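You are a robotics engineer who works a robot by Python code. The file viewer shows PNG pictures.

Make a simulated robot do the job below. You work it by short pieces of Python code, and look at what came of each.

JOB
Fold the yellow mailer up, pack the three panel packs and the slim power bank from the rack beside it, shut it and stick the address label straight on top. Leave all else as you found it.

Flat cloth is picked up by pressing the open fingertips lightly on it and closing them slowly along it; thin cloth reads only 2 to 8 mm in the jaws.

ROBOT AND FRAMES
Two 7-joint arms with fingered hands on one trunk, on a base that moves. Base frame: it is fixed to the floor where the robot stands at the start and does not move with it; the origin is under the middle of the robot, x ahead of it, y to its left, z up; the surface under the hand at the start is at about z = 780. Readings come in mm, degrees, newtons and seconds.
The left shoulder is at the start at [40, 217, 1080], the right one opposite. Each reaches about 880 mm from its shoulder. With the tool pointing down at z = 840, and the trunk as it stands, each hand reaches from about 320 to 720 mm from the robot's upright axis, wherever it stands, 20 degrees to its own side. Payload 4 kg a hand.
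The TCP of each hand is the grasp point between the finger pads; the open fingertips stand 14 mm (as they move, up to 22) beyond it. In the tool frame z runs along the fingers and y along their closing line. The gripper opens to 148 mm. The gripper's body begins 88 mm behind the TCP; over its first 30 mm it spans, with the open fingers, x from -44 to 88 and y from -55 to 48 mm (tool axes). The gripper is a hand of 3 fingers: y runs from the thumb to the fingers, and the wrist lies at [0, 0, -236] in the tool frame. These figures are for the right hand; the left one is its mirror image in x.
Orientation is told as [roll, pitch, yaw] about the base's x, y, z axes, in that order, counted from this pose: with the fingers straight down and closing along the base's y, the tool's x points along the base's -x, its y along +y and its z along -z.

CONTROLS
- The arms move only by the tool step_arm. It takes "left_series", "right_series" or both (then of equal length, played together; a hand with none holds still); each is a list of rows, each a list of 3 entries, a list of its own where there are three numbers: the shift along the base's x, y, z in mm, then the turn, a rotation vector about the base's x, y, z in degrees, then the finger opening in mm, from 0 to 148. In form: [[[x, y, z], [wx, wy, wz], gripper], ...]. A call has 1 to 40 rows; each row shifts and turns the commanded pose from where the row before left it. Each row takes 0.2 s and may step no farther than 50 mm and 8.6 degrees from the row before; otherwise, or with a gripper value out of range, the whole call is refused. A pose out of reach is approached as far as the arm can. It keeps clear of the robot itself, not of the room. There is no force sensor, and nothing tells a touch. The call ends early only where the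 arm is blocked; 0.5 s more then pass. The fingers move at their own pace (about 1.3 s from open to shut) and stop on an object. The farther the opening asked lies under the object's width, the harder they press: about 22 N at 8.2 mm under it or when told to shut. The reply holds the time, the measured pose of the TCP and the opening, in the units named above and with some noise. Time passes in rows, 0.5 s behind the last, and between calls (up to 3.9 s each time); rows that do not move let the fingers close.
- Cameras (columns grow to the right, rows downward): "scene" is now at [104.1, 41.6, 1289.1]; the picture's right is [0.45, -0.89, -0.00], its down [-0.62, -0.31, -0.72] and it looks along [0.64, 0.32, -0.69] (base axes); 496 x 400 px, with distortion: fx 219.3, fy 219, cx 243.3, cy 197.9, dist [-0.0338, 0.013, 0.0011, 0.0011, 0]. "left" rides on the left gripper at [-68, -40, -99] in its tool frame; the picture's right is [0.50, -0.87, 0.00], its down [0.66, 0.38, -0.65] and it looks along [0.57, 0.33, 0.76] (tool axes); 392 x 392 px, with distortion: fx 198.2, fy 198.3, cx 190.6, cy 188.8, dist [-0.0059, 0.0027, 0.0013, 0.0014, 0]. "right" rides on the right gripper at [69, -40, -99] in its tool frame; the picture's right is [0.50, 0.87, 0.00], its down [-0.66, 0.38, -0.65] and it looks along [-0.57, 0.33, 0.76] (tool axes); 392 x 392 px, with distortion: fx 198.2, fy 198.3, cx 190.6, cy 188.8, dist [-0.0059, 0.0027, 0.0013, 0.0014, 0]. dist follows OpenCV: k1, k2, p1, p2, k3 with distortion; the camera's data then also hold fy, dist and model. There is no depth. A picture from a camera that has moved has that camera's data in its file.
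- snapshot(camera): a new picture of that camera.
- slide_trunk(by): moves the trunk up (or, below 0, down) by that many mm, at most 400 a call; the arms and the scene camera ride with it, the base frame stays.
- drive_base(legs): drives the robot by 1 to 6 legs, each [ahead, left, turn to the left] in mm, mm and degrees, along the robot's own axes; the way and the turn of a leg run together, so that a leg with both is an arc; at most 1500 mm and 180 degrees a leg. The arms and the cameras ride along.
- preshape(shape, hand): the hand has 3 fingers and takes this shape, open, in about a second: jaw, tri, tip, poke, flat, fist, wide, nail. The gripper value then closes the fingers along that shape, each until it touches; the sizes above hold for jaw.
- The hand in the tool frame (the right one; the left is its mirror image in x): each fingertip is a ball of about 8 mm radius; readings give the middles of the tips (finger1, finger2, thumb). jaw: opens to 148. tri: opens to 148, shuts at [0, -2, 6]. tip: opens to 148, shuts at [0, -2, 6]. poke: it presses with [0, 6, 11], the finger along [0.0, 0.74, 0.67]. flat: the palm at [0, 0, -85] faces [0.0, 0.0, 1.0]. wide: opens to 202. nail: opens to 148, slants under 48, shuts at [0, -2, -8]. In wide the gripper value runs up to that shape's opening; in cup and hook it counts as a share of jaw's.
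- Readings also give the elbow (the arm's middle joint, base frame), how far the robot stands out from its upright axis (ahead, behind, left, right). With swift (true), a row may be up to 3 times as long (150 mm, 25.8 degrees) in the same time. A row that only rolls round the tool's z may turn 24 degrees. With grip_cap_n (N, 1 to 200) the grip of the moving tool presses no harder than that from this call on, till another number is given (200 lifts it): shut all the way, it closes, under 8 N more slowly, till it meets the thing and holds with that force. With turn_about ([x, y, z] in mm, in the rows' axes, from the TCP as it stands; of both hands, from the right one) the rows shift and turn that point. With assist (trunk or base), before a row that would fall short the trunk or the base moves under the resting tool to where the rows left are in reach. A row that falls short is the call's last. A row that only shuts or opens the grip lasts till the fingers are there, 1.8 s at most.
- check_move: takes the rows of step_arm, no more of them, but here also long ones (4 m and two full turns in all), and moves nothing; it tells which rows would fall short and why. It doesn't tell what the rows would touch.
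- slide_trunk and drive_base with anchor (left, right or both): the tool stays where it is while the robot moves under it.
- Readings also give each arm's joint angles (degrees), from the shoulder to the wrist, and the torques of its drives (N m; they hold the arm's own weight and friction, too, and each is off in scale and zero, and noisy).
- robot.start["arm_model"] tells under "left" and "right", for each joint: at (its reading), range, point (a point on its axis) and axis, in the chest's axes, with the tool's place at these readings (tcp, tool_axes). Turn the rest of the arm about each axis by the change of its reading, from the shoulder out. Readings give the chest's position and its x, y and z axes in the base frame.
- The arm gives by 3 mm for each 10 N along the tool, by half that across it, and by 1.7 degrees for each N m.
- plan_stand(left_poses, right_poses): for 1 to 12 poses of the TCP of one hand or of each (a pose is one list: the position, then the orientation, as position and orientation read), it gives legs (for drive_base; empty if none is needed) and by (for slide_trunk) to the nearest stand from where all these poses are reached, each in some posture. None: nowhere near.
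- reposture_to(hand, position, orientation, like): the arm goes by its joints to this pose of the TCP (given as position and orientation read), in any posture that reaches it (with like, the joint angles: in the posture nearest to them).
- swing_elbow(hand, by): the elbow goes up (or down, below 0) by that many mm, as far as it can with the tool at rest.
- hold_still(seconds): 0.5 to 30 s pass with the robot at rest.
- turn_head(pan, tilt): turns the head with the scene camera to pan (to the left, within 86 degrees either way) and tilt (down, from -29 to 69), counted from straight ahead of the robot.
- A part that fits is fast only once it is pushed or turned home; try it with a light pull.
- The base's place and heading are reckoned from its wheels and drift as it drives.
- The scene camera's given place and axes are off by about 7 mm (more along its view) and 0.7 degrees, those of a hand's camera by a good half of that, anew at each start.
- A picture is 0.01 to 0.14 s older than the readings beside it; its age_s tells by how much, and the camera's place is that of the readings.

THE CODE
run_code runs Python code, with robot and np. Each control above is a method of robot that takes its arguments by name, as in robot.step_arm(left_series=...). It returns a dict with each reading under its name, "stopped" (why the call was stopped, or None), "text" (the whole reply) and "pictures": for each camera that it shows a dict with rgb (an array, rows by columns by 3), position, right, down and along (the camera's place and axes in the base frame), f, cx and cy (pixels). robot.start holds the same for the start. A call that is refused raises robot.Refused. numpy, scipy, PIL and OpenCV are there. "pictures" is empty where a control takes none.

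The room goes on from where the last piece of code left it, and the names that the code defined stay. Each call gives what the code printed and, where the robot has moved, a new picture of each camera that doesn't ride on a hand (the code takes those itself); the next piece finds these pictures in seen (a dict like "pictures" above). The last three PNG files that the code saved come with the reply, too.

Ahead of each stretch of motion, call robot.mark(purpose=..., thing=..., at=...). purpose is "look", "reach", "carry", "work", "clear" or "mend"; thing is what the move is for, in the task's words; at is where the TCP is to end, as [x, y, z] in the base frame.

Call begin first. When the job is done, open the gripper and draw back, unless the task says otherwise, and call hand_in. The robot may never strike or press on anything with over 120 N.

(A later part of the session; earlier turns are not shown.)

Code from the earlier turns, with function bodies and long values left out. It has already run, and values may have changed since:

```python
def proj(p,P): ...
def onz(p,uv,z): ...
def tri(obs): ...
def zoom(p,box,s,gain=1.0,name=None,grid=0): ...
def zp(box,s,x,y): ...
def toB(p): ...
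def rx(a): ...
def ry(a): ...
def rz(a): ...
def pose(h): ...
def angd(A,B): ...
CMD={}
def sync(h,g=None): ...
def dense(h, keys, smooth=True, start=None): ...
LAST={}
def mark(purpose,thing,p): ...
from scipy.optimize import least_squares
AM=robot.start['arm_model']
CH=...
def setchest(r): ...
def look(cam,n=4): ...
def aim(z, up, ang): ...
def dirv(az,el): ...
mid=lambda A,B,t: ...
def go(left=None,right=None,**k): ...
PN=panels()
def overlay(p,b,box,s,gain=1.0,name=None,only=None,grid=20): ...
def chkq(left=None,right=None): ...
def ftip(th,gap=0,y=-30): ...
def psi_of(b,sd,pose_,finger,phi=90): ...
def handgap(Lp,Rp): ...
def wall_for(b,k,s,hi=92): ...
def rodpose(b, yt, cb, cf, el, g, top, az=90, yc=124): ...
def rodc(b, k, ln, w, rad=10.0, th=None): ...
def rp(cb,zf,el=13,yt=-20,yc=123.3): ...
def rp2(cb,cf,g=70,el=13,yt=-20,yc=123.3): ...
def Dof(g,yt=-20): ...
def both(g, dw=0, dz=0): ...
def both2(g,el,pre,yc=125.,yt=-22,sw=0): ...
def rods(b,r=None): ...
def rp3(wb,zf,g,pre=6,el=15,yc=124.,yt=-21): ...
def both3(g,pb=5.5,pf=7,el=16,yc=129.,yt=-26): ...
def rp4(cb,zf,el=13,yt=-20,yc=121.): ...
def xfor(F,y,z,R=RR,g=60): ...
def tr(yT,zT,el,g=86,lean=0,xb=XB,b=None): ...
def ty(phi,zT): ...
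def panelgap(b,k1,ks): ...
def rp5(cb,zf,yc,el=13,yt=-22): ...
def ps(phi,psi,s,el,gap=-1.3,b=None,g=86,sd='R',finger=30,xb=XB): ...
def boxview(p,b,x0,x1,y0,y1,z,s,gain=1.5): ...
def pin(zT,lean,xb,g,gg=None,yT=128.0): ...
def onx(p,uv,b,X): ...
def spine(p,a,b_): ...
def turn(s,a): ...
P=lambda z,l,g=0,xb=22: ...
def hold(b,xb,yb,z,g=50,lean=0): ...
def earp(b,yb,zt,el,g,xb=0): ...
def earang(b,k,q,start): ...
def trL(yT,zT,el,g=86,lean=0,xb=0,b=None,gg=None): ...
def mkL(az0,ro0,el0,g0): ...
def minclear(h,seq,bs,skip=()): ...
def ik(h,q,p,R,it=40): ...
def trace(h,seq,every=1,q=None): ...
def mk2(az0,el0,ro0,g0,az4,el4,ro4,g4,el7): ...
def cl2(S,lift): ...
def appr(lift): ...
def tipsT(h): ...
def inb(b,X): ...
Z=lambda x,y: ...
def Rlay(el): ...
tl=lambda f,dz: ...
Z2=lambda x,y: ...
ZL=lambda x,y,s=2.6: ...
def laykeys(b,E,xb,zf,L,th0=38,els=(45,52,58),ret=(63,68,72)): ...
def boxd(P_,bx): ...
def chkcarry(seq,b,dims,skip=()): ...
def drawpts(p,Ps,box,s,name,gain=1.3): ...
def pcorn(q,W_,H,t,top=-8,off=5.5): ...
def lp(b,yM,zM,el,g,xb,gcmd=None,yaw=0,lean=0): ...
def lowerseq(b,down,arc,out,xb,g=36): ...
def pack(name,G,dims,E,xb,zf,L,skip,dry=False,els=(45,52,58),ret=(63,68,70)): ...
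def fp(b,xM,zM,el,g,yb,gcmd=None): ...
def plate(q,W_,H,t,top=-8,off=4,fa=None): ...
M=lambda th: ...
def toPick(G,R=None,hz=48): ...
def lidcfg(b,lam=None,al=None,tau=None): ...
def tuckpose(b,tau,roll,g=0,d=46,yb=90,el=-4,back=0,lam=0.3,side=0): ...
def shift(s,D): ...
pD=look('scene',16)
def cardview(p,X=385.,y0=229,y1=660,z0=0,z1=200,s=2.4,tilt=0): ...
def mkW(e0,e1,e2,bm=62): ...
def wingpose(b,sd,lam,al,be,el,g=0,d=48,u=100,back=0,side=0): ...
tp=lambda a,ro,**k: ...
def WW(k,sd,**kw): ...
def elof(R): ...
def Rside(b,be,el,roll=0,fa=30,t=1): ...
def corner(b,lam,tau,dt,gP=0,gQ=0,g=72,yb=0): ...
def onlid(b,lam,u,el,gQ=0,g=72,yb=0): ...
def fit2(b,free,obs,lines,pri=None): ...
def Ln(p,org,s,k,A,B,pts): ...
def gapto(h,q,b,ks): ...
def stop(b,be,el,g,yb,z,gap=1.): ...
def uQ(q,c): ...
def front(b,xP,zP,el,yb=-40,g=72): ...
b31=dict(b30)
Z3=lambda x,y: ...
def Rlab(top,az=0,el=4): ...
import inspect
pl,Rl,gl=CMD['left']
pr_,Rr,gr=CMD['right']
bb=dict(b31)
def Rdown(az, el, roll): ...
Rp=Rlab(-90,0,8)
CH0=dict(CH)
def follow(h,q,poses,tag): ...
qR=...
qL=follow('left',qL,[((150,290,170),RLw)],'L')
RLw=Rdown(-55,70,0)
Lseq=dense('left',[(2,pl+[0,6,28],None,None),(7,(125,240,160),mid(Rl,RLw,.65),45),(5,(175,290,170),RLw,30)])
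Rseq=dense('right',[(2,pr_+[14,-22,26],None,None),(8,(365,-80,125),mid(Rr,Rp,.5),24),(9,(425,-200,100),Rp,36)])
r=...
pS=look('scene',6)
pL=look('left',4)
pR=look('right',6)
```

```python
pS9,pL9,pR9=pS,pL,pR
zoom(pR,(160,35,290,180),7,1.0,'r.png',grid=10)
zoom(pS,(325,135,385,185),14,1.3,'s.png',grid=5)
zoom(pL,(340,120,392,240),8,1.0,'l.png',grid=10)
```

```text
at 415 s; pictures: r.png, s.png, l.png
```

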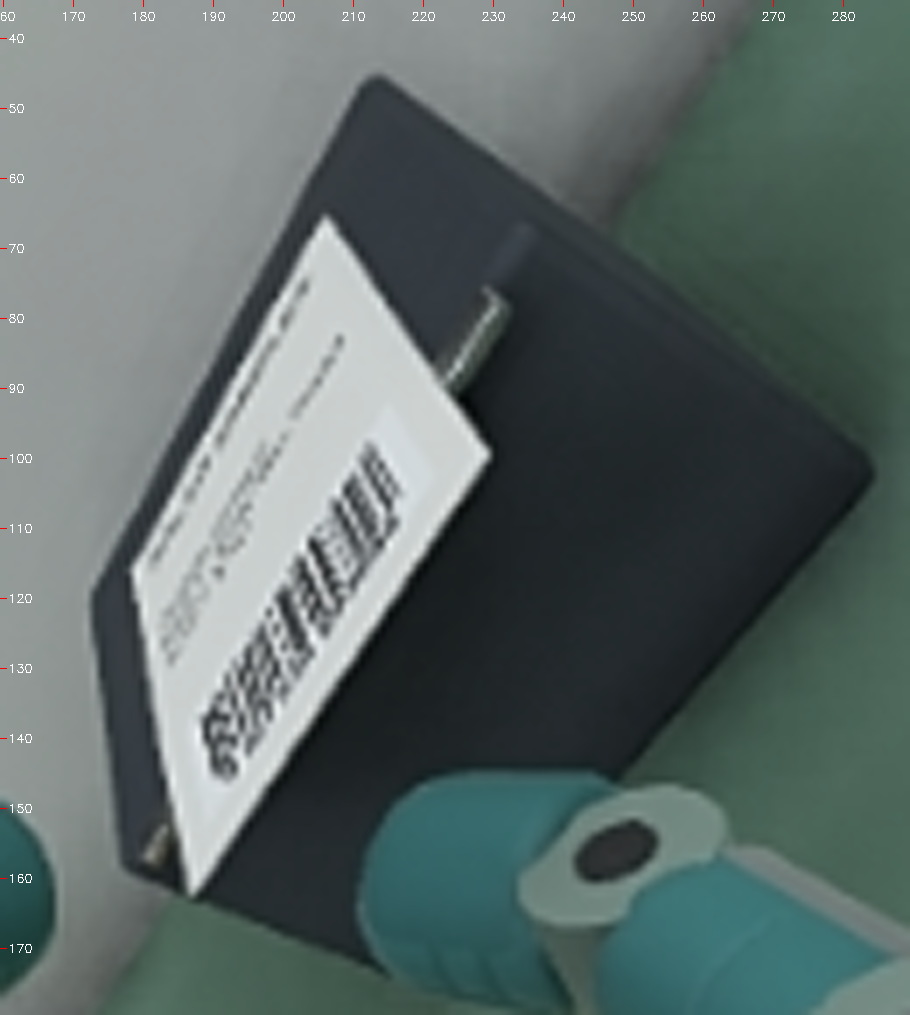

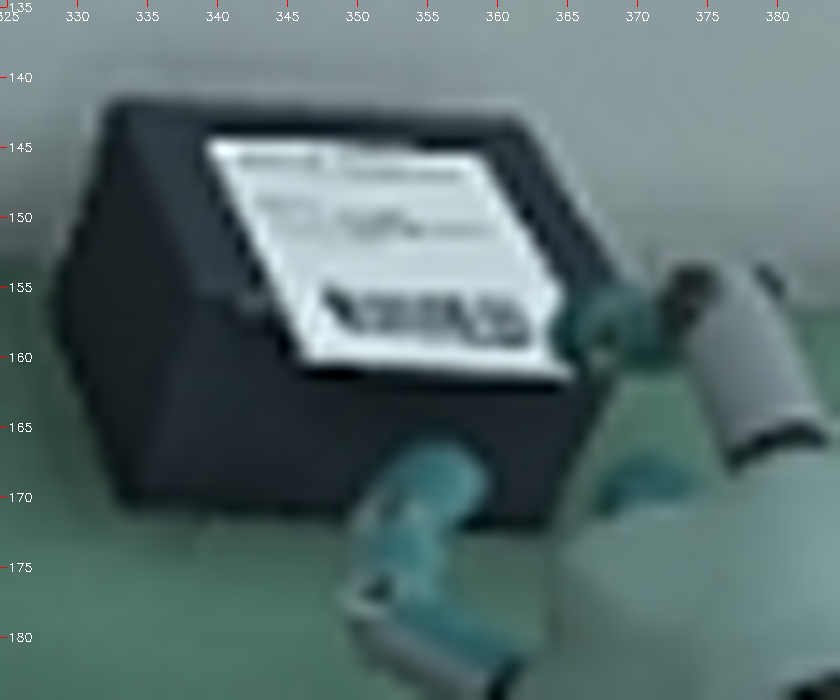

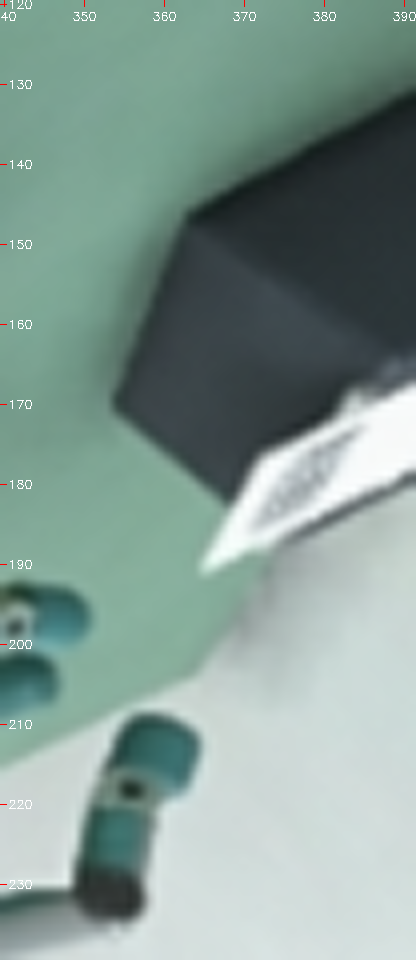

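```python
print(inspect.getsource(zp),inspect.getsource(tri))
Z=lambda org,s,x,y: np.array([org[0]+(x+.5)/s-.5,org[1]+(y+.5)/s-.5])
oR={'NL':Z((160,35),7,191,900),'NR':Z((160,35),7,493,455),'FR':Z((160,35),7,326,212),'FL':Z((160,35),7,130,570)}
oS={'NL':Z((325,135),14,302,364),'FL':Z((325,135),14,203,140),'FR':Z((325,135),14,480,152)}
oL={'NL':Z((340,120),8,259,456),'NR':Z((340,120),8,199,578)}
for k in oR:
    obs=[(pR9,oR[k])]+([(pS9,oS[k])] if k in oS else [])+([(pL9,oL[k])] if k in oL else [])
    print(k,tri(obs), onz(pR9,oR[k],72))
def labcorn(x):
    c=np.array(x[:3]);R=rz(x[3])@ry(x[6])@rx(x[7]);L,Wd=x[4],x[5]
    return {k:c+R@np.array(v) for k,v in {'NL':(-L/2,Wd/2,0),'NR':(-L/2,-Wd/2,0),'FL':(L/2,Wd/2,0),'FR':(L/2,-Wd/2,0)}.items()}
def f(x):
    C=labcorn(x);res=[]
    for p_,o,w in ((pR9,oR,1),(pS9,oS,1),(pL9,oL,.7)):
        for k,uv in o.items(): res+=list(w*(proj(p_,C[k])[0]-uv))
    return np.r_[res,x[6]/2,x[7]/1]
s=least_squares(f,[566,-202,72,0,118,78,0,0]);print(np.round(s.x,1),np.round(s.fun,1));print({k:np.round(v,1) for k,v in labcorn(s.x).items()})
# dispenser
print('disp bottom front right',onz(pR9,Z((160,35),7,880,468),0),'top front right',tri([(pR9,Z((160,35),7,528,222)),(pD,Z((307,118),10,632,395))]))
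print('bar',onz(pR9,Z((160,35),7,492,287),s.x[2]),onz(pR9,Z((160,35),7,148,858),s.x[2]))
# camera check on own fingertips
tp=tipsT('right');drawpts(pR9,tp,(120,110,280,240),5,'r.png');drawpts(pL9,tp,(310,170,392,250),8,'l.png')
```

```text
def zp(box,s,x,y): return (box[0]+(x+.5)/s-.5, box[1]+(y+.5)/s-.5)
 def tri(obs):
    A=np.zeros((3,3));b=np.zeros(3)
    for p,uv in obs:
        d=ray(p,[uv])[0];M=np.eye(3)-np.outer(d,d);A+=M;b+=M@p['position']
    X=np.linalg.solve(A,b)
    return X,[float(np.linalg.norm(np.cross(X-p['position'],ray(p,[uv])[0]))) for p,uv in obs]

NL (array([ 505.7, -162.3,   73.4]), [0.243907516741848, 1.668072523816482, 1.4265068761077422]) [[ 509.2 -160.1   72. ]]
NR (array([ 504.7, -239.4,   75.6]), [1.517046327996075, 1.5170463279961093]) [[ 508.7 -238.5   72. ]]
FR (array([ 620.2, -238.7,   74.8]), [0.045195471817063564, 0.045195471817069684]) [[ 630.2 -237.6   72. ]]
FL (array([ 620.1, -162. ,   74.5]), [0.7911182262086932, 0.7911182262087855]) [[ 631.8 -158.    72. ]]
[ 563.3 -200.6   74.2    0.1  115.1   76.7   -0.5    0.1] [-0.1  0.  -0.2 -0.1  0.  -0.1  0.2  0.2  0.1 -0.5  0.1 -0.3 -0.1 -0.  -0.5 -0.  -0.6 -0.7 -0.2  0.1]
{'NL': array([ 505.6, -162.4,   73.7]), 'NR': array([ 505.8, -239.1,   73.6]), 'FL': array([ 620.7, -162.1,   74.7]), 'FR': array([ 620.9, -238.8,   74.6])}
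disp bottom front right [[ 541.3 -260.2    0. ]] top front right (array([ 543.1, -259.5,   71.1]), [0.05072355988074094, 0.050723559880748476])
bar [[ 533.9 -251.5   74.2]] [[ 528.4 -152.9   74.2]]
at 415 s; pictures: r.png, l.png
```

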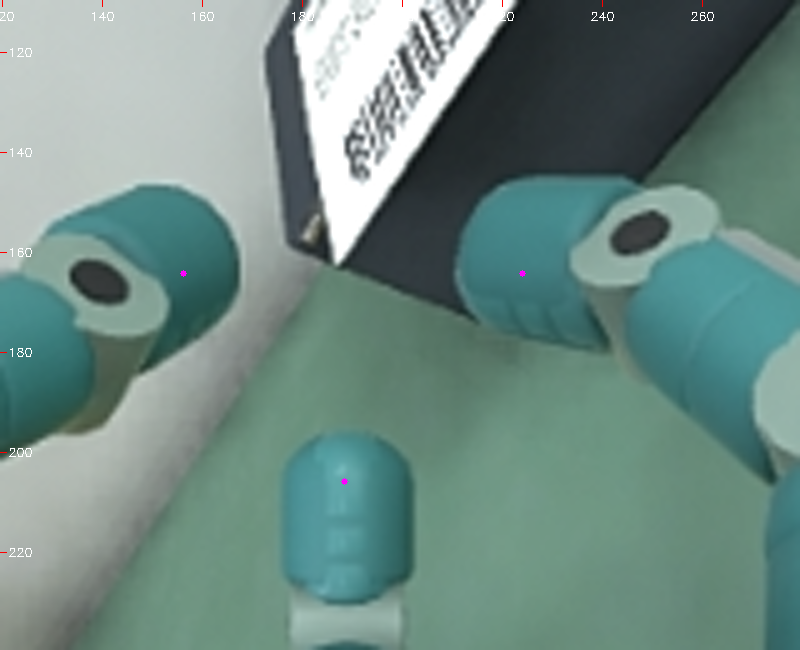

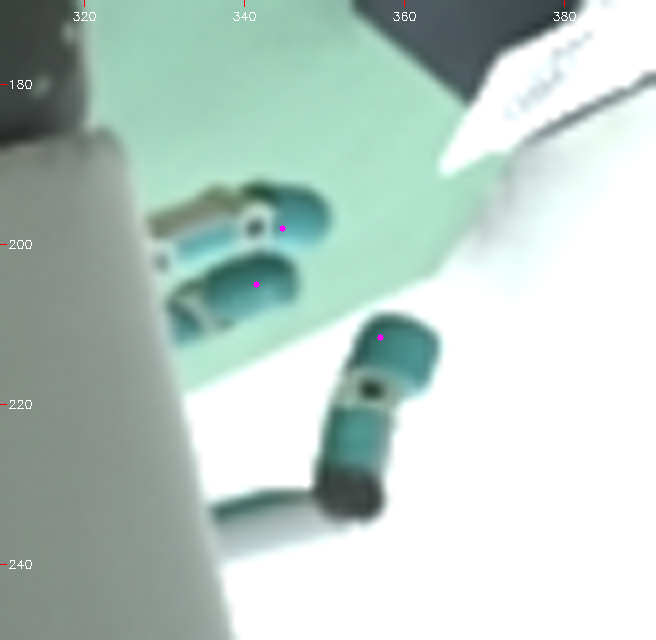

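```python
LAB=s.x.copy()
Rk=Rlab(-90,0,5)
pk=np.array([511.5,-200.6,71.0])
seq=dense('right',[(3,(478,-200.3,74),Rk,36),(4,pk,Rk,34)])
print(chkq(None,seq))
mark('reach','address label',pk)
r=go(None,seq)
pR=look('right',6);pL=look('left',4);pS=look('scene',4)
zoom(pR,(60,20,330,290),3,1.0,'r.png',grid=20)
zoom(pL,(330,130,392,240),8,.8,'l.png',grid=10)
zoom(pS,(320,130,400,200),10,1.3,'s.png',grid=10)
print(tipsT('right'))
```

```text
every row is in reach
t 417.1 stopped: None
left at [175.1 292.6 169.2] err [-0.1 -0.  -1.1] rot err [0. 0. 0.] gap 29.5 
   tips [[-19.4, 12.1, 6.0], [19.9, 10.3, 6.6], [-0.3, -22.8, 5.8]] 
   q [124.0, 42.8, -120.1, 111.7, -89.0, 66.0, 44.1] tau [16.8, -3.45, 7.47, -1.98, -0.2, -0.28, 0.06] elbow [-38.6 579.9 446.6]
right at [ 510.8 -200.7   69.3] err [-0.7 -0.1 -1.7] rot err [-0.2 -0.1 -0.1] gap 31.9 
   tips [[22.3, 12.2, 6.0], [-22.4, 11.6, 6.7], [-0.1, -24.9, 7.2]] 
   q [57.2, 30.9, -56.7, 52.4, 140.9, 17.4, 90.9] tau [18.04, 3.19, 4.59, 2.7, -0.15, -0.06, -0.03] elbow [   3.9 -249.1  140.4]
[array([ 515.7, -223. ,   56.8]), array([ 516.5, -178.3,   57.1]), array([ 520.1, -200.5,   93.5])]
at 417 s; pictures: scene, r.png, l.png, s.png
```

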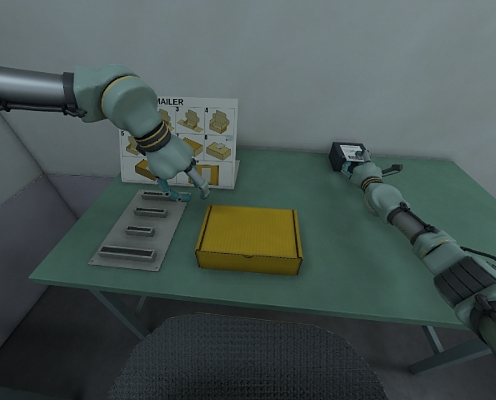

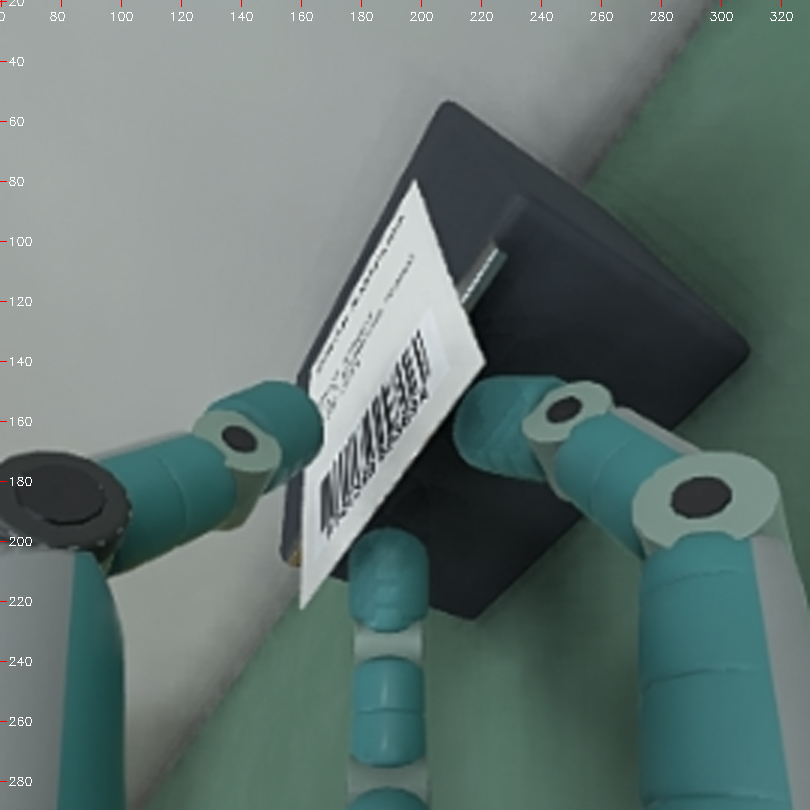

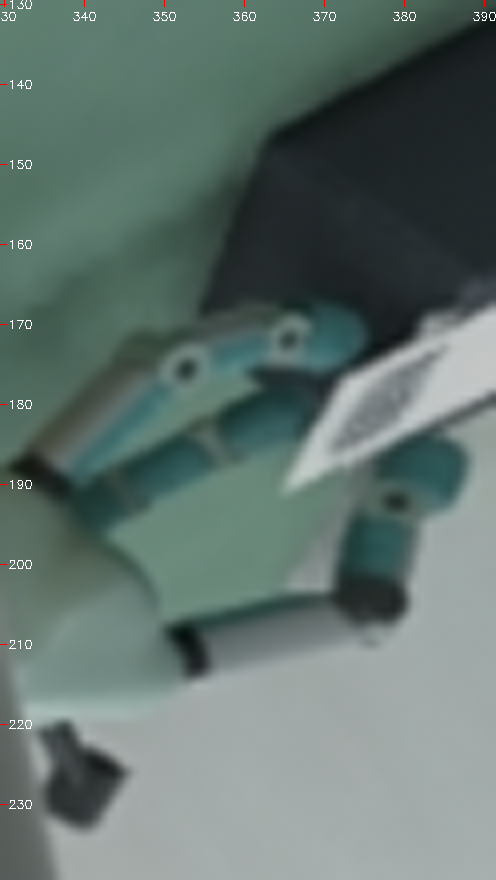

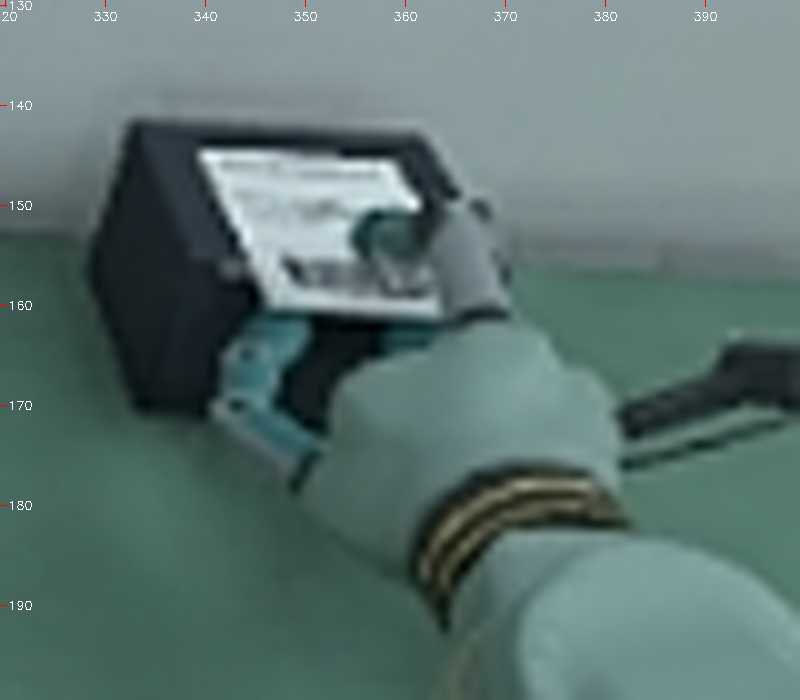

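```python
pR10=pR
oR2={'NL':Z((60,20),3,300,612),'NR':Z((60,20),3,487,362),'FR':Z((60,20),3,416,178)}
def f(x):
    C=labcorn(x);res=[]
    for p_,o,w in ((pR9,oR,1),(pS9,oS,.7),(pL9,oL,.5),(pR10,oR2,1)):
        for k,uv in o.items(): res+=list(w*(proj(p_,C[k])[0]-uv))
    return np.r_[res,x[6]/2,x[7]/1]
s=least_squares(f,LAB);print(np.round(s.x,1),np.round(s.fun,1));print({k:np.round(v,1) for k,v in labcorn(s.x).items()})
for k in oR2: print(k,tri([(pR9,oR[k]),(pR10,oR2[k])]))
print('bar',tri([(pR9,Z((160,35),7,492,287)),(pR10,Z((60,20),3,494,242))]),tri([(pR9,Z((160,35),7,510,308)),(pR10,Z((60,20),3,507,257))]))
print(pose('right')[0])
```

```text
[ 564.3 -200.5   73.6    0.2  116.4   77.3   -0.5    0.2] [ 0.1  0.2  0.4 -0.3  0.3 -0.3  0.3  0.1 -0.  -0.3 -0.1 -0.3 -0.1 -0.  -0.3 -0.1 -0.5 -0.6 -0.1 -0.1 -0.4  0.1 -0.3  0.2 -0.2  0.2]
{'NL': array([ 505.9, -162.1,   73.3]), 'NR': array([ 506.2, -239.4,   73. ]), 'FL': array([ 622.3, -161.7,   74.2]), 'FR': array([ 622.6, -239. ,   73.9])}
NL (array([ 505.8, -162.3,   73.5]), [0.15226520006781655, 0.15226520006775315])
NR (array([ 508.7, -238.6,   71.8]), [0.19599681993634804, 0.19599681993627352])
FR (array([ 632.5, -237.5,   71.5]), [0.14543792824793284, 0.14543792824796034])
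bar (array([ 534. , -251.4,   73.8]), [0.3290259004293207, 0.3290259004292865]) (array([ 530.9, -250.9,   71.1]), [0.4400587995902939, 0.4400587995902405])
[ 510.8 -200.7   69.3]
at 417 s; pictures: none, as the robot has not moved
```

```python
pk2=pk+[0.5,0,1.5]
seq=dense('right',[(2,pk2,None,12),(2,None,None,0),(2,None,None,0)])
r=go(None,seq,grip_cap_n=20)
pR=look('right',6);pL=look('left',4)
zoom(pR,(60,20,330,290),3,1.0,'r.png',grid=20)
zoom(pL,(330,130,392,240),8,.8,'l.png',grid=10)
print(tipsT('right'))
```

```text
t 419.7 stopped: None
left at [175.1 292.8 169.1] err [-0.2  0.2 -1.2] rot err [0. 0. 0.] gap 29.5 
   tips [[-19.4, 12.1, 6.0], [19.9, 10.3, 6.6], [-0.3, -22.8, 5.8]] 
   q [124.0, 42.8, -120.1, 111.7, -89.0, 66.0, 44.1] tau [16.38, -3.65, 7.33, -2.01, -0.18, -0.26, 0.04] elbow [-38.6 582.  447.3]
right at [ 511.9 -200.6   72.7] err [-0.1 -0.   0.2] rot err [-0.3 -0.2 -0.1] gap 11.4 
   tips [[5.3, 2.6, 2.1], [-5.9, 3.1, 2.1], [-0.2, -8.0, 3.4]] 
   q [57.5, 31.1, -57.0, 52.5, 141.4, 17.4, 90.7] tau [16.35, 3.67, 4.48, 1.62, -0.13, 0.02, 0.06] elbow [   3.2 -247.   142.2]
[array([ 513.8, -205.9,   70. ]), array([ 513.8, -194.7,   69.4]), array([ 516. , -200.4,   80.4])]
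at 420 s; pictures: scene, r.png, l.png
```

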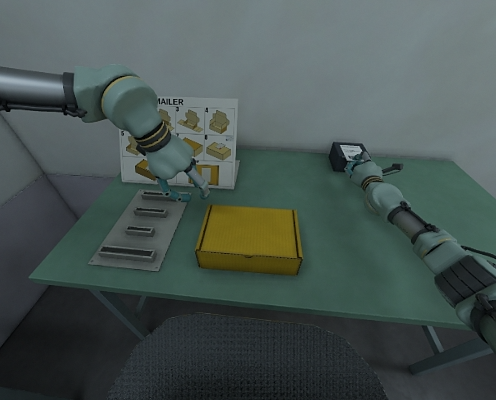

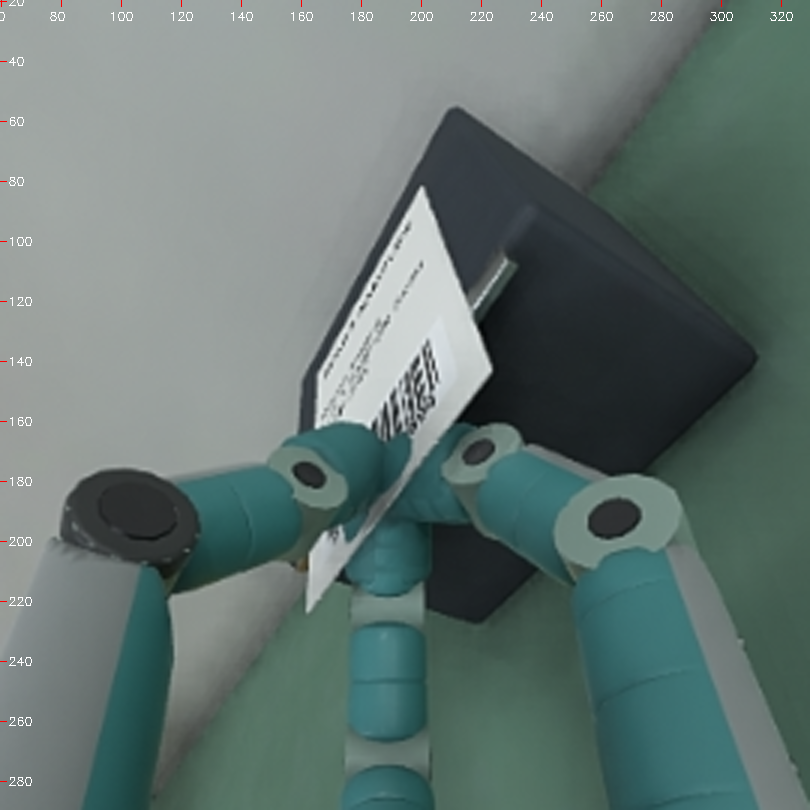

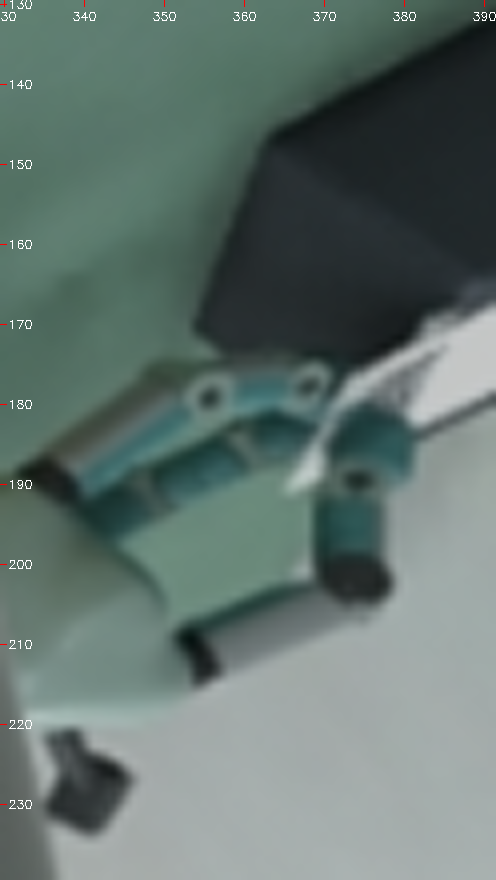

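```python
p1=pk2+[-22,0,14]
mark('carry','address label',p1)
seq=dense('right',[(2,pk2+[-5,0,4],None,0),(3,p1,None,0)])
r=go(None,seq)
pR=look('right',6);pL=look('left',4);pS=look('scene',4)
zoom(pR,(60,20,330,290),3,1.0,'r.png',grid=20)
zoom(pL,(320,130,392,240),8,.8,'l.png',grid=10)
zoom(pS,(320,130,400,200),10,1.3,'s.png',grid=10)
print(tipsT('right'))
```

```text
t 421.2 stopped: None
left at [174.9 292.5 169.2] err [-0.4 -0.2 -1.1] rot err [ 0.  0. -0.] gap 29.5 
   tips [[-19.4, 12.1, 6.0], [19.9, 10.3, 6.6], [-0.3, -22.8, 5.8]] 
   q [123.9, 42.8, -120.1, 111.7, -89.0, 66.0, 44.1] tau [16.94, -3.4, 7.27, -2.07, -0.22, -0.28, 0.1] elbow [-38.6 582.  447.3]
right at [ 488.9 -202.3   85.5] err [-1.1 -1.7 -1. ] rot err [-0.1 -0.1 -0. ] gap 9.2 
   tips [[5.3, 2.6, 2.1], [-4.5, 2.9, 1.9], [-0.4, -8.4, 3.6]] 
   q [57.7, 37.0, -62.4, 63.9, 147.2, 25.5, 86.0] tau [17.38, 4.23, 4.85, 2.45, -0.17, -0.07, -0.06] elbow [ -14.9 -280.2  146.9]
[array([ 490.7, -207.6,   82.8]), array([ 490.5, -197.8,   82.5]), array([ 493.2, -201.9,   93.6])]
at 421 s; pictures: scene, r.png, l.png, s.png
```

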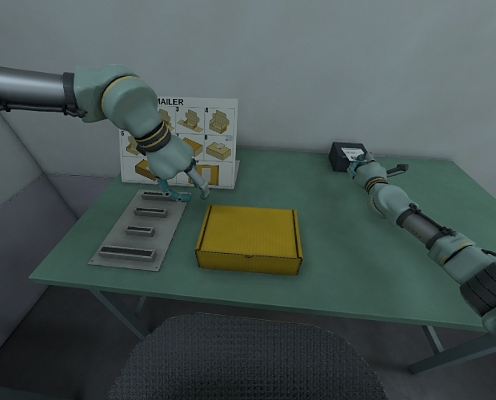

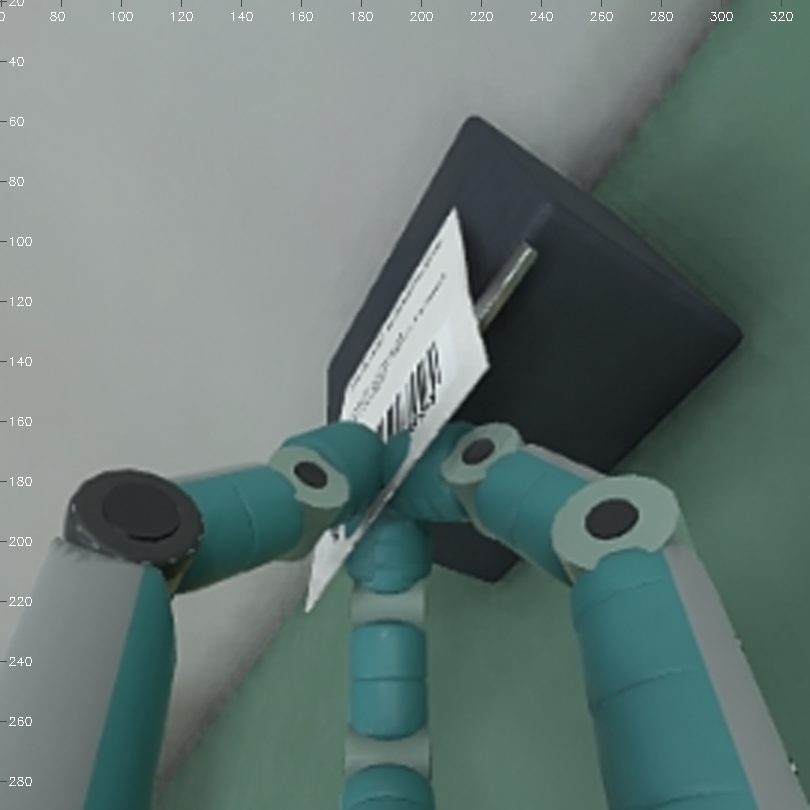

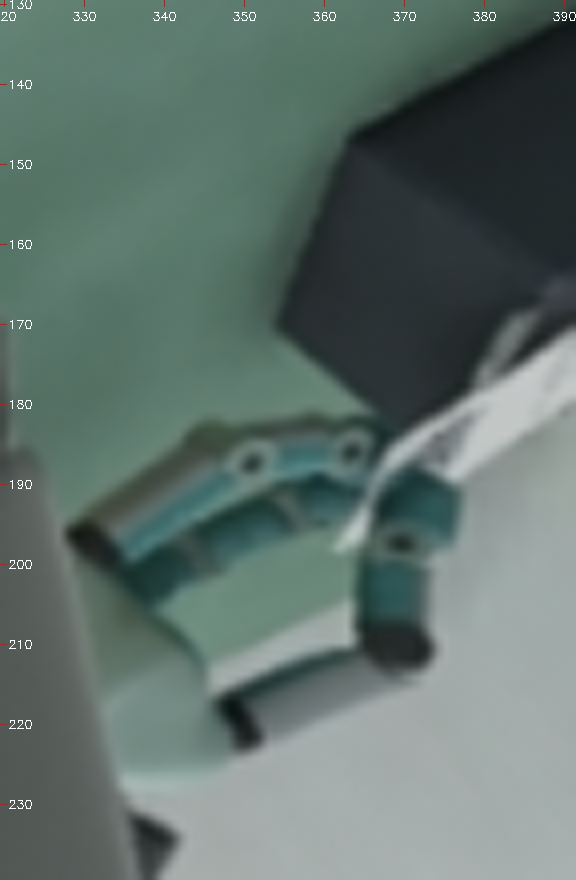

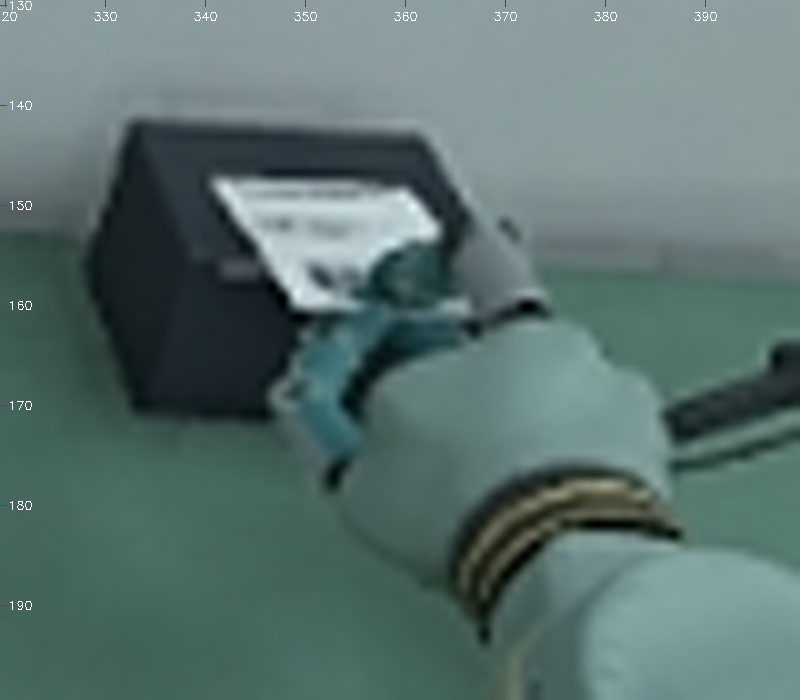

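```python
p2=np.array([385,-110,170.])
mark('carry','address label',p2)
seq=dense('right',[(4,(462,-197,125),None,0),(7,p2,Rlab(-90,1,5),0)])
print(chkq(None,seq))
r=go(None,seq)
pR=look('right',6);pL=look('left',4);pS=look('scene',4)
zoom(pR,(60,20,330,290),3,1.0,'r.png',grid=20)
zoom(pL,(0,0,392,392),2.5,.9,'l.png',grid=20)
zoom(pS,(290,100,420,210),7,1.3,'s.png',grid=10)
print(tipsT('right'))
```

```text
every row is in reach
t 424.6 stopped: None
left at [175.2 292.6 169.1] err [-0.1 -0.1 -1.2] rot err [0. 0. 0.] gap 29.5 
   tips [[-19.4, 12.1, 6.0], [19.9, 10.3, 6.6], [-0.3, -22.8, 5.8]] 
   q [123.9, 42.8, -120.1, 111.6, -89.0, 66.0, 44.0] tau [16.8, -3.46, 7.35, -1.99, -0.2, -0.24, 0.07] elbow [-38.6 582.  447.3]
right at [ 385.6 -111.3  168. ] err [ 0.6 -1.3 -2. ] rot err [-0.1  0.1 -0.2] gap 9.2 
   tips [[5.3, 2.6, 2.1], [-4.5, 2.9, 1.9], [-0.4, -8.4, 3.6]] 
   q [64.7, 46.9, -73.7, 105.0, 152.4, 64.5, 66.8] tau [14.03, 3.06, 6.32, 1.55, -0.59, -0.37, 0.02] elbow [ -33.6 -325.9  189.4]
[array([ 387.5, -116.5,  165.2]), array([ 387.2, -106.8,  164.9]), array([ 389.9, -110.8,  176. ])]
at 425 s; pictures: scene, r.png, l.png, s.png
```

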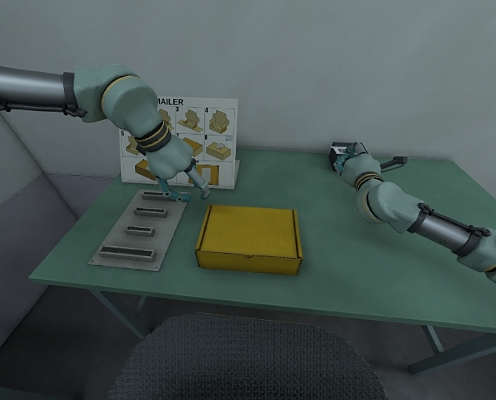

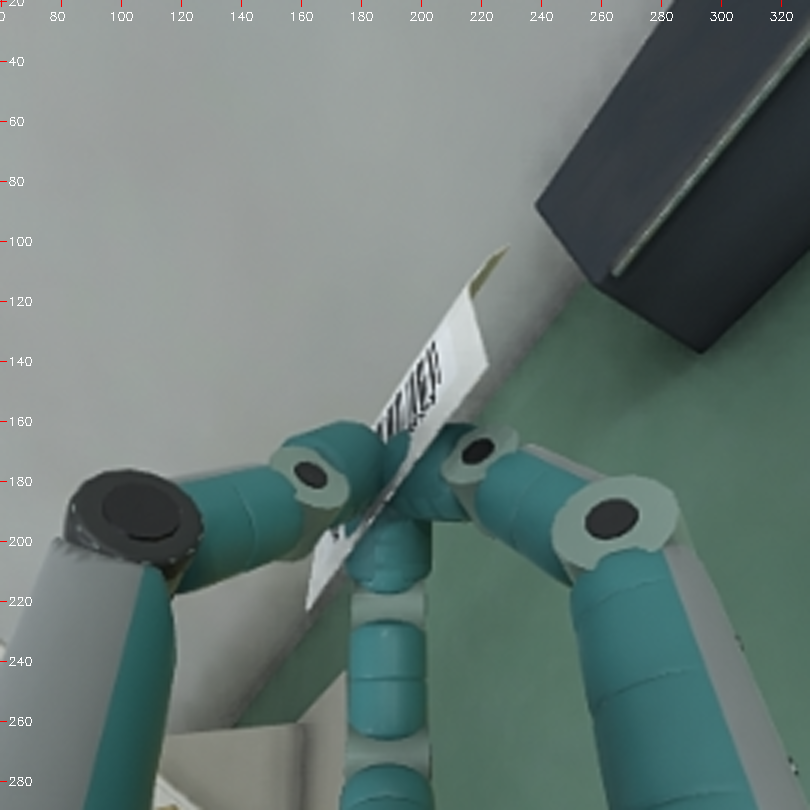

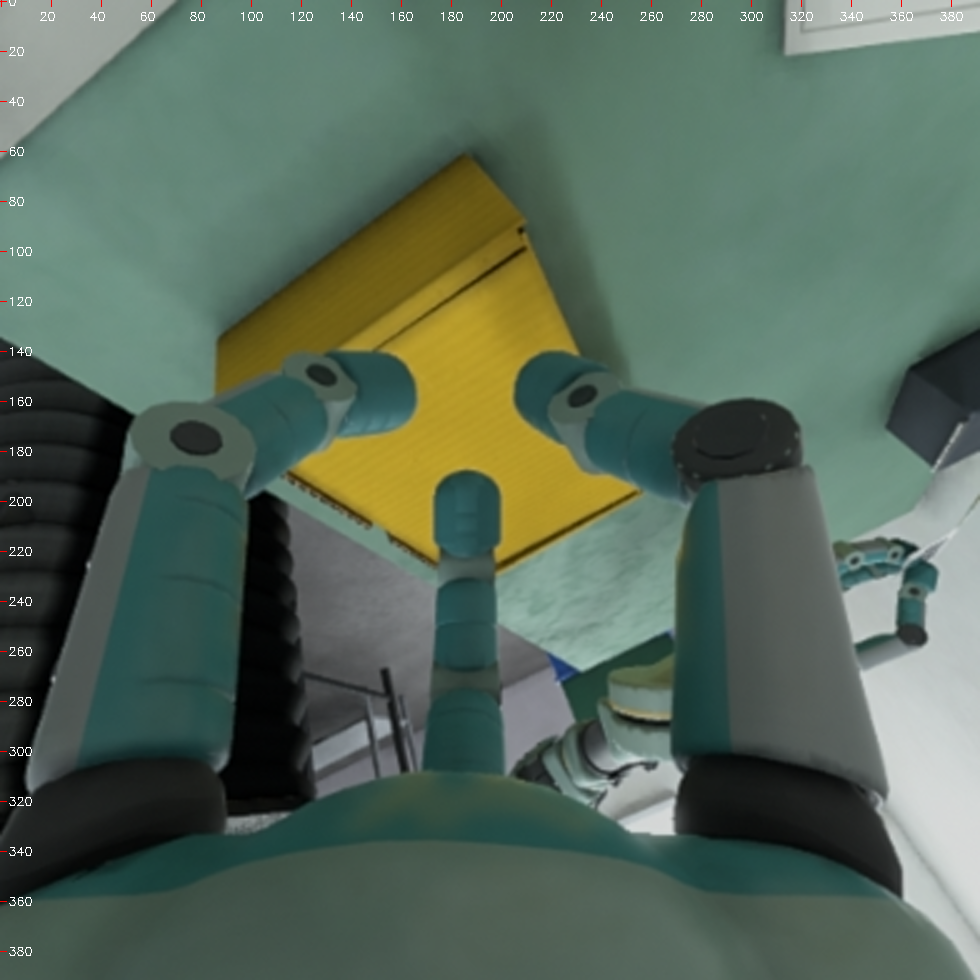

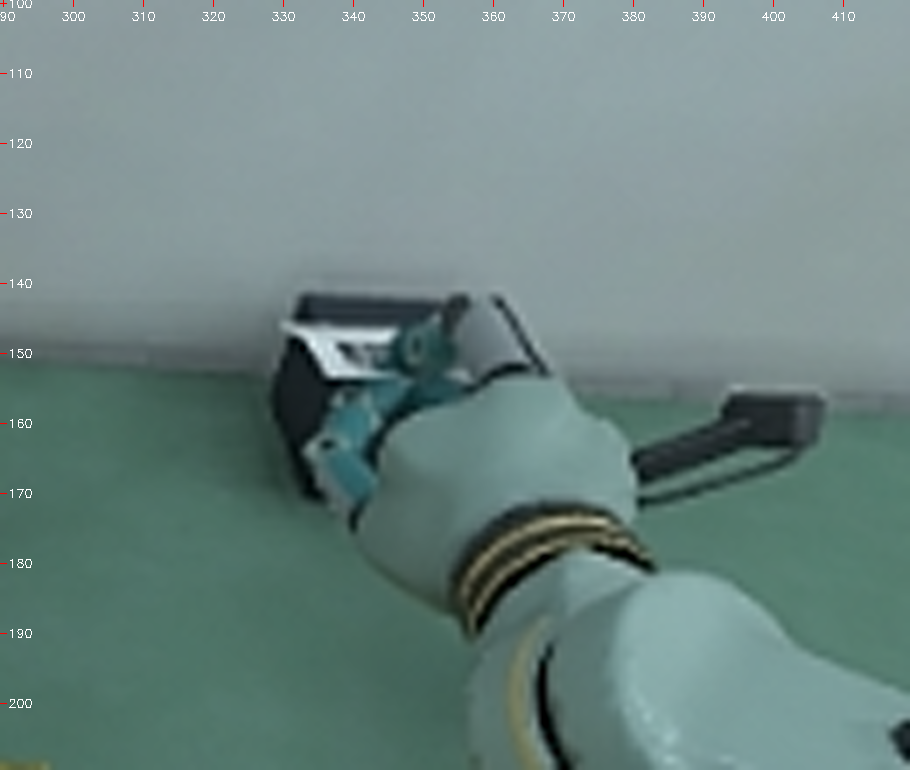

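```python
pR11,pL11,pS11=pR,pL,pS
zoom(pR,(150,90,250,230),7,1.0,'r.png',grid=10)
zoom(pL,(345,170,392,240),12,.8,'l.png',grid=10)
overlay(pS,bb,(185,195,315,285),8,1.3,'s.png',only=['lid','F','oL','oR','sL','sR'])
print({k:(v[3]) for k,v in PN.items() if k in('lid','F','oL','sL','base','B')})
```

```text
{'base': [(-76.7, -118.3), (-76.7, 118.3), (76.7, 118.3), (76.7, -118.3)], 'F': [(-76.7, -115.5), (-76.7, 115.5), (-151.7, 115.5), (-151.7, -115.5)], 'B': [(76.7, -115.5), (76.7, 115.5), (151.7, 115.5), (151.7, -115.5)], 'lid': [(151.7, -108.5), (151.7, 108.5), (302.7, 108.5), (302.7, -108.5)], 'oL': [(-77, 118.3), (77, 118.3), (77, 194.5), (-77, 194.5)], 'sL': [(-74, 194.5), (74, 194.5), (74, 202), (-74, 202)]}
at 425 s; pictures: r.png, l.png, s.png
```

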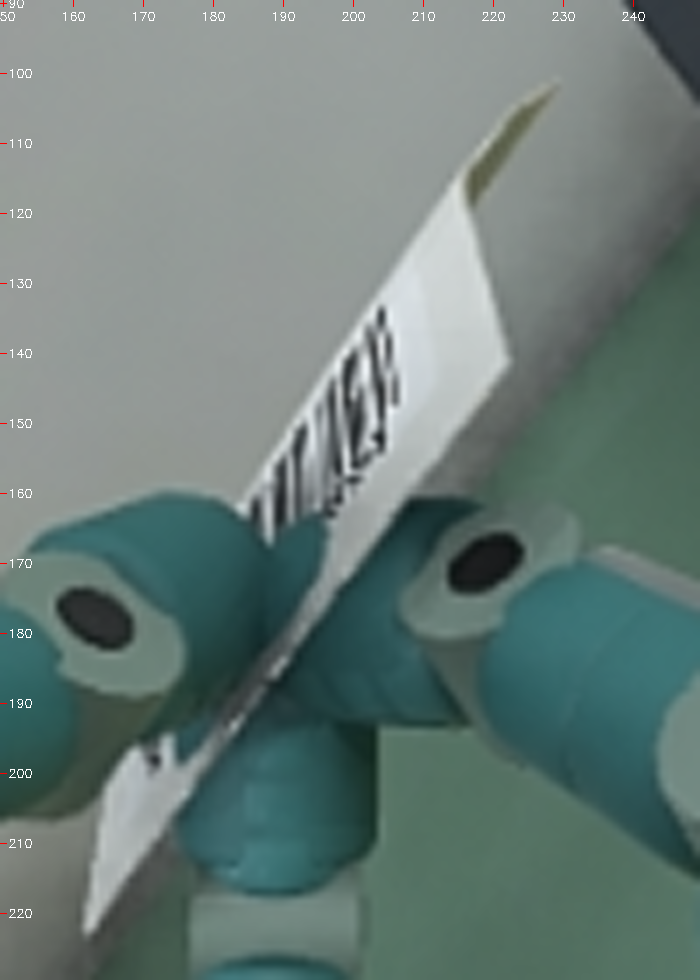

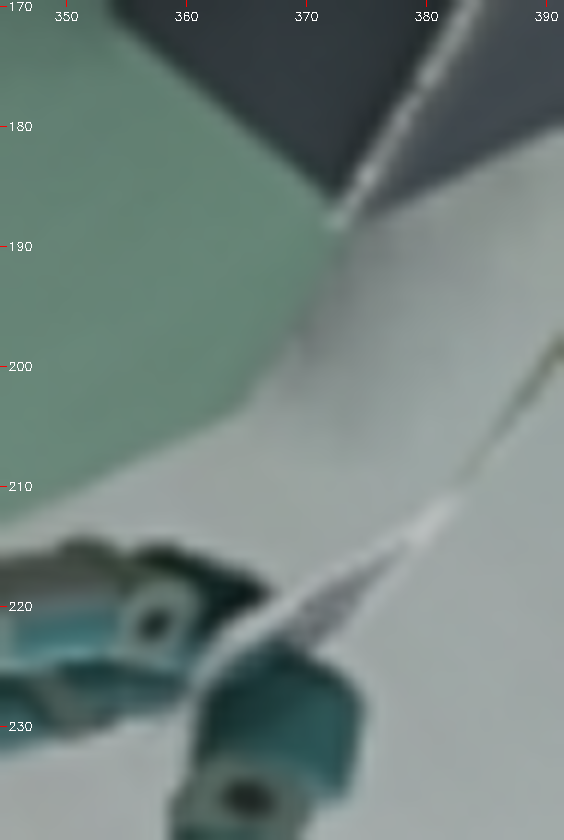

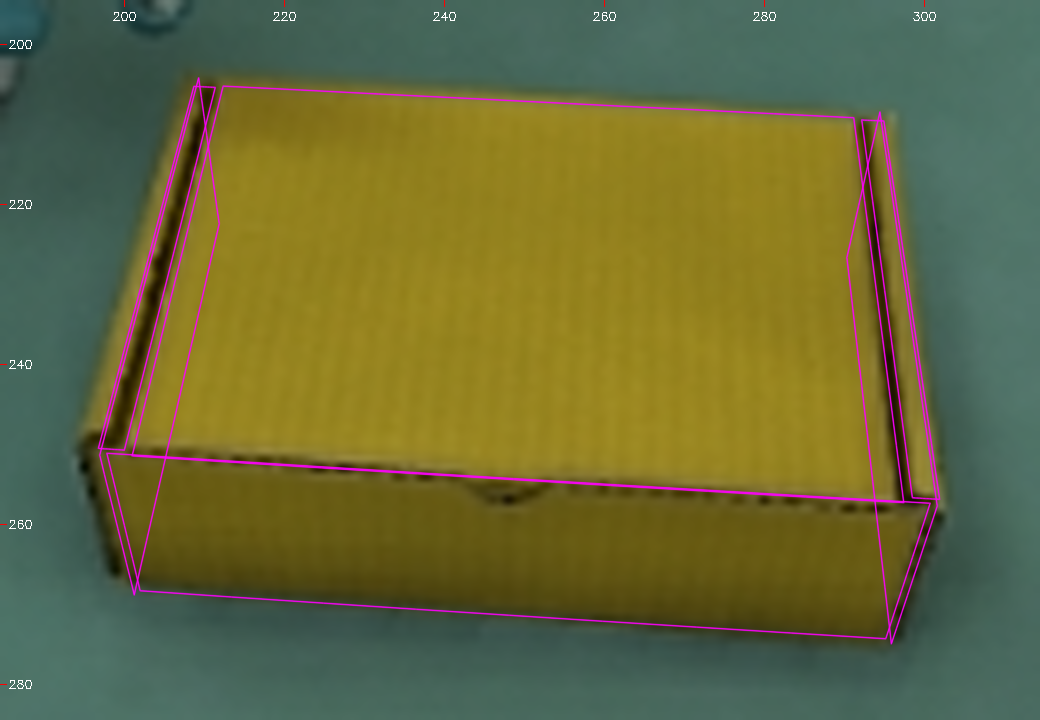

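```python
pH,RH=pose('right')
def labpts(x,pH,RH,N=3,L=115.,Wd=76.7):
    # x: near-edge middle in hand axes (fwd,left,up), yaw, roll, pitches
    B=np.stack([RH[:,2],-RH[:,0],-RH[:,1]],1)
    c=pH+B@np.array(x[:3]);R0=B@rz(x[3])@rx(x[4]);out=[]
    for i in range(N+1):
        out.append((c+R0@[0,Wd/2,0],c+R0@[0,-Wd/2,0]))
        if i<N: c=c+R0@ry(x[5+i])@np.array([L/N,0,0])
    return out
ob=[(pR11,0,0,Z((150,90),7,84,940)),(pR11,0,1,Z((150,90),7,513,361)),(pR11,1,1,Z((150,90),7,466,200)),(pR11,-1,1,Z((150,90),7,559,84)),
    (pS11,0,0,Z((290,100),7,326,377)),(pS11,-1,0,Z((290,100),7,277,322))]
for N in (3,4):
    def f(x):
        P=labpts(x,pH,RH,N);res=[]
        for p_,i,j,uv in ob: res+=list(proj(p_,P[i][j])[0]-uv)
        return np.r_[res,(x[0]+6)/2,x[1]/2,x[3]/1,np.diff(x[5:],2)/15]
    s=least_squares(f,[-6,0,2,0,0]+[10]*N);print(N,np.round(s.x,1),np.round(s.fun,1));print(np.round([(a+b)/2-pH for a,b in labpts(s.x,pH,RH,N)],1))
    if N==3: LH=s.x.copy()
P=np.array(labpts(LH,pH,RH)).reshape(-1,3)
drawpts(pR11,P,(150,90,250,230),7,'r.png');drawpts(pL11,P,(345,170,392,240),12,'l.png');drawpts(pS11,P,(320,135,370,170),16,'s.png')
```

```text
3 [-5.4  0.   2.3  0.3 -0.1  2.  11.4 24.7] [-0.2  0.6 -0.5  0.9  1.  -1.8  0.1 -0.3 -0.2 -0.4 -3.4 -0.1  0.3  0.   0.3  0.3]
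[[ -5.2  -0.1   2.8]
 [ 32.8   0.7  -1.9]
 [ 69.6   1.4 -12.8]
 [102.8   2.1 -31.8]]
4 [-6.  -0.9  2.7  0.  -0.  -3.  -3.1 13.7 43.7] [-0.2  0.2  0.3 -0.1 -0.4  0.3  0.5 -0.8  0.2 -0.4 -2.6  0.1 -0.  -0.5  0.   1.1  0.9]
[[ -5.8  -1.    3.2]
 [ 23.   -0.6   2.1]
 [ 51.7  -0.1   1.2]
 [ 78.9   0.3  -8.1]
 [ 97.9   0.5 -29.7]]
at 425 s; pictures: r.png, l.png, s.png
```

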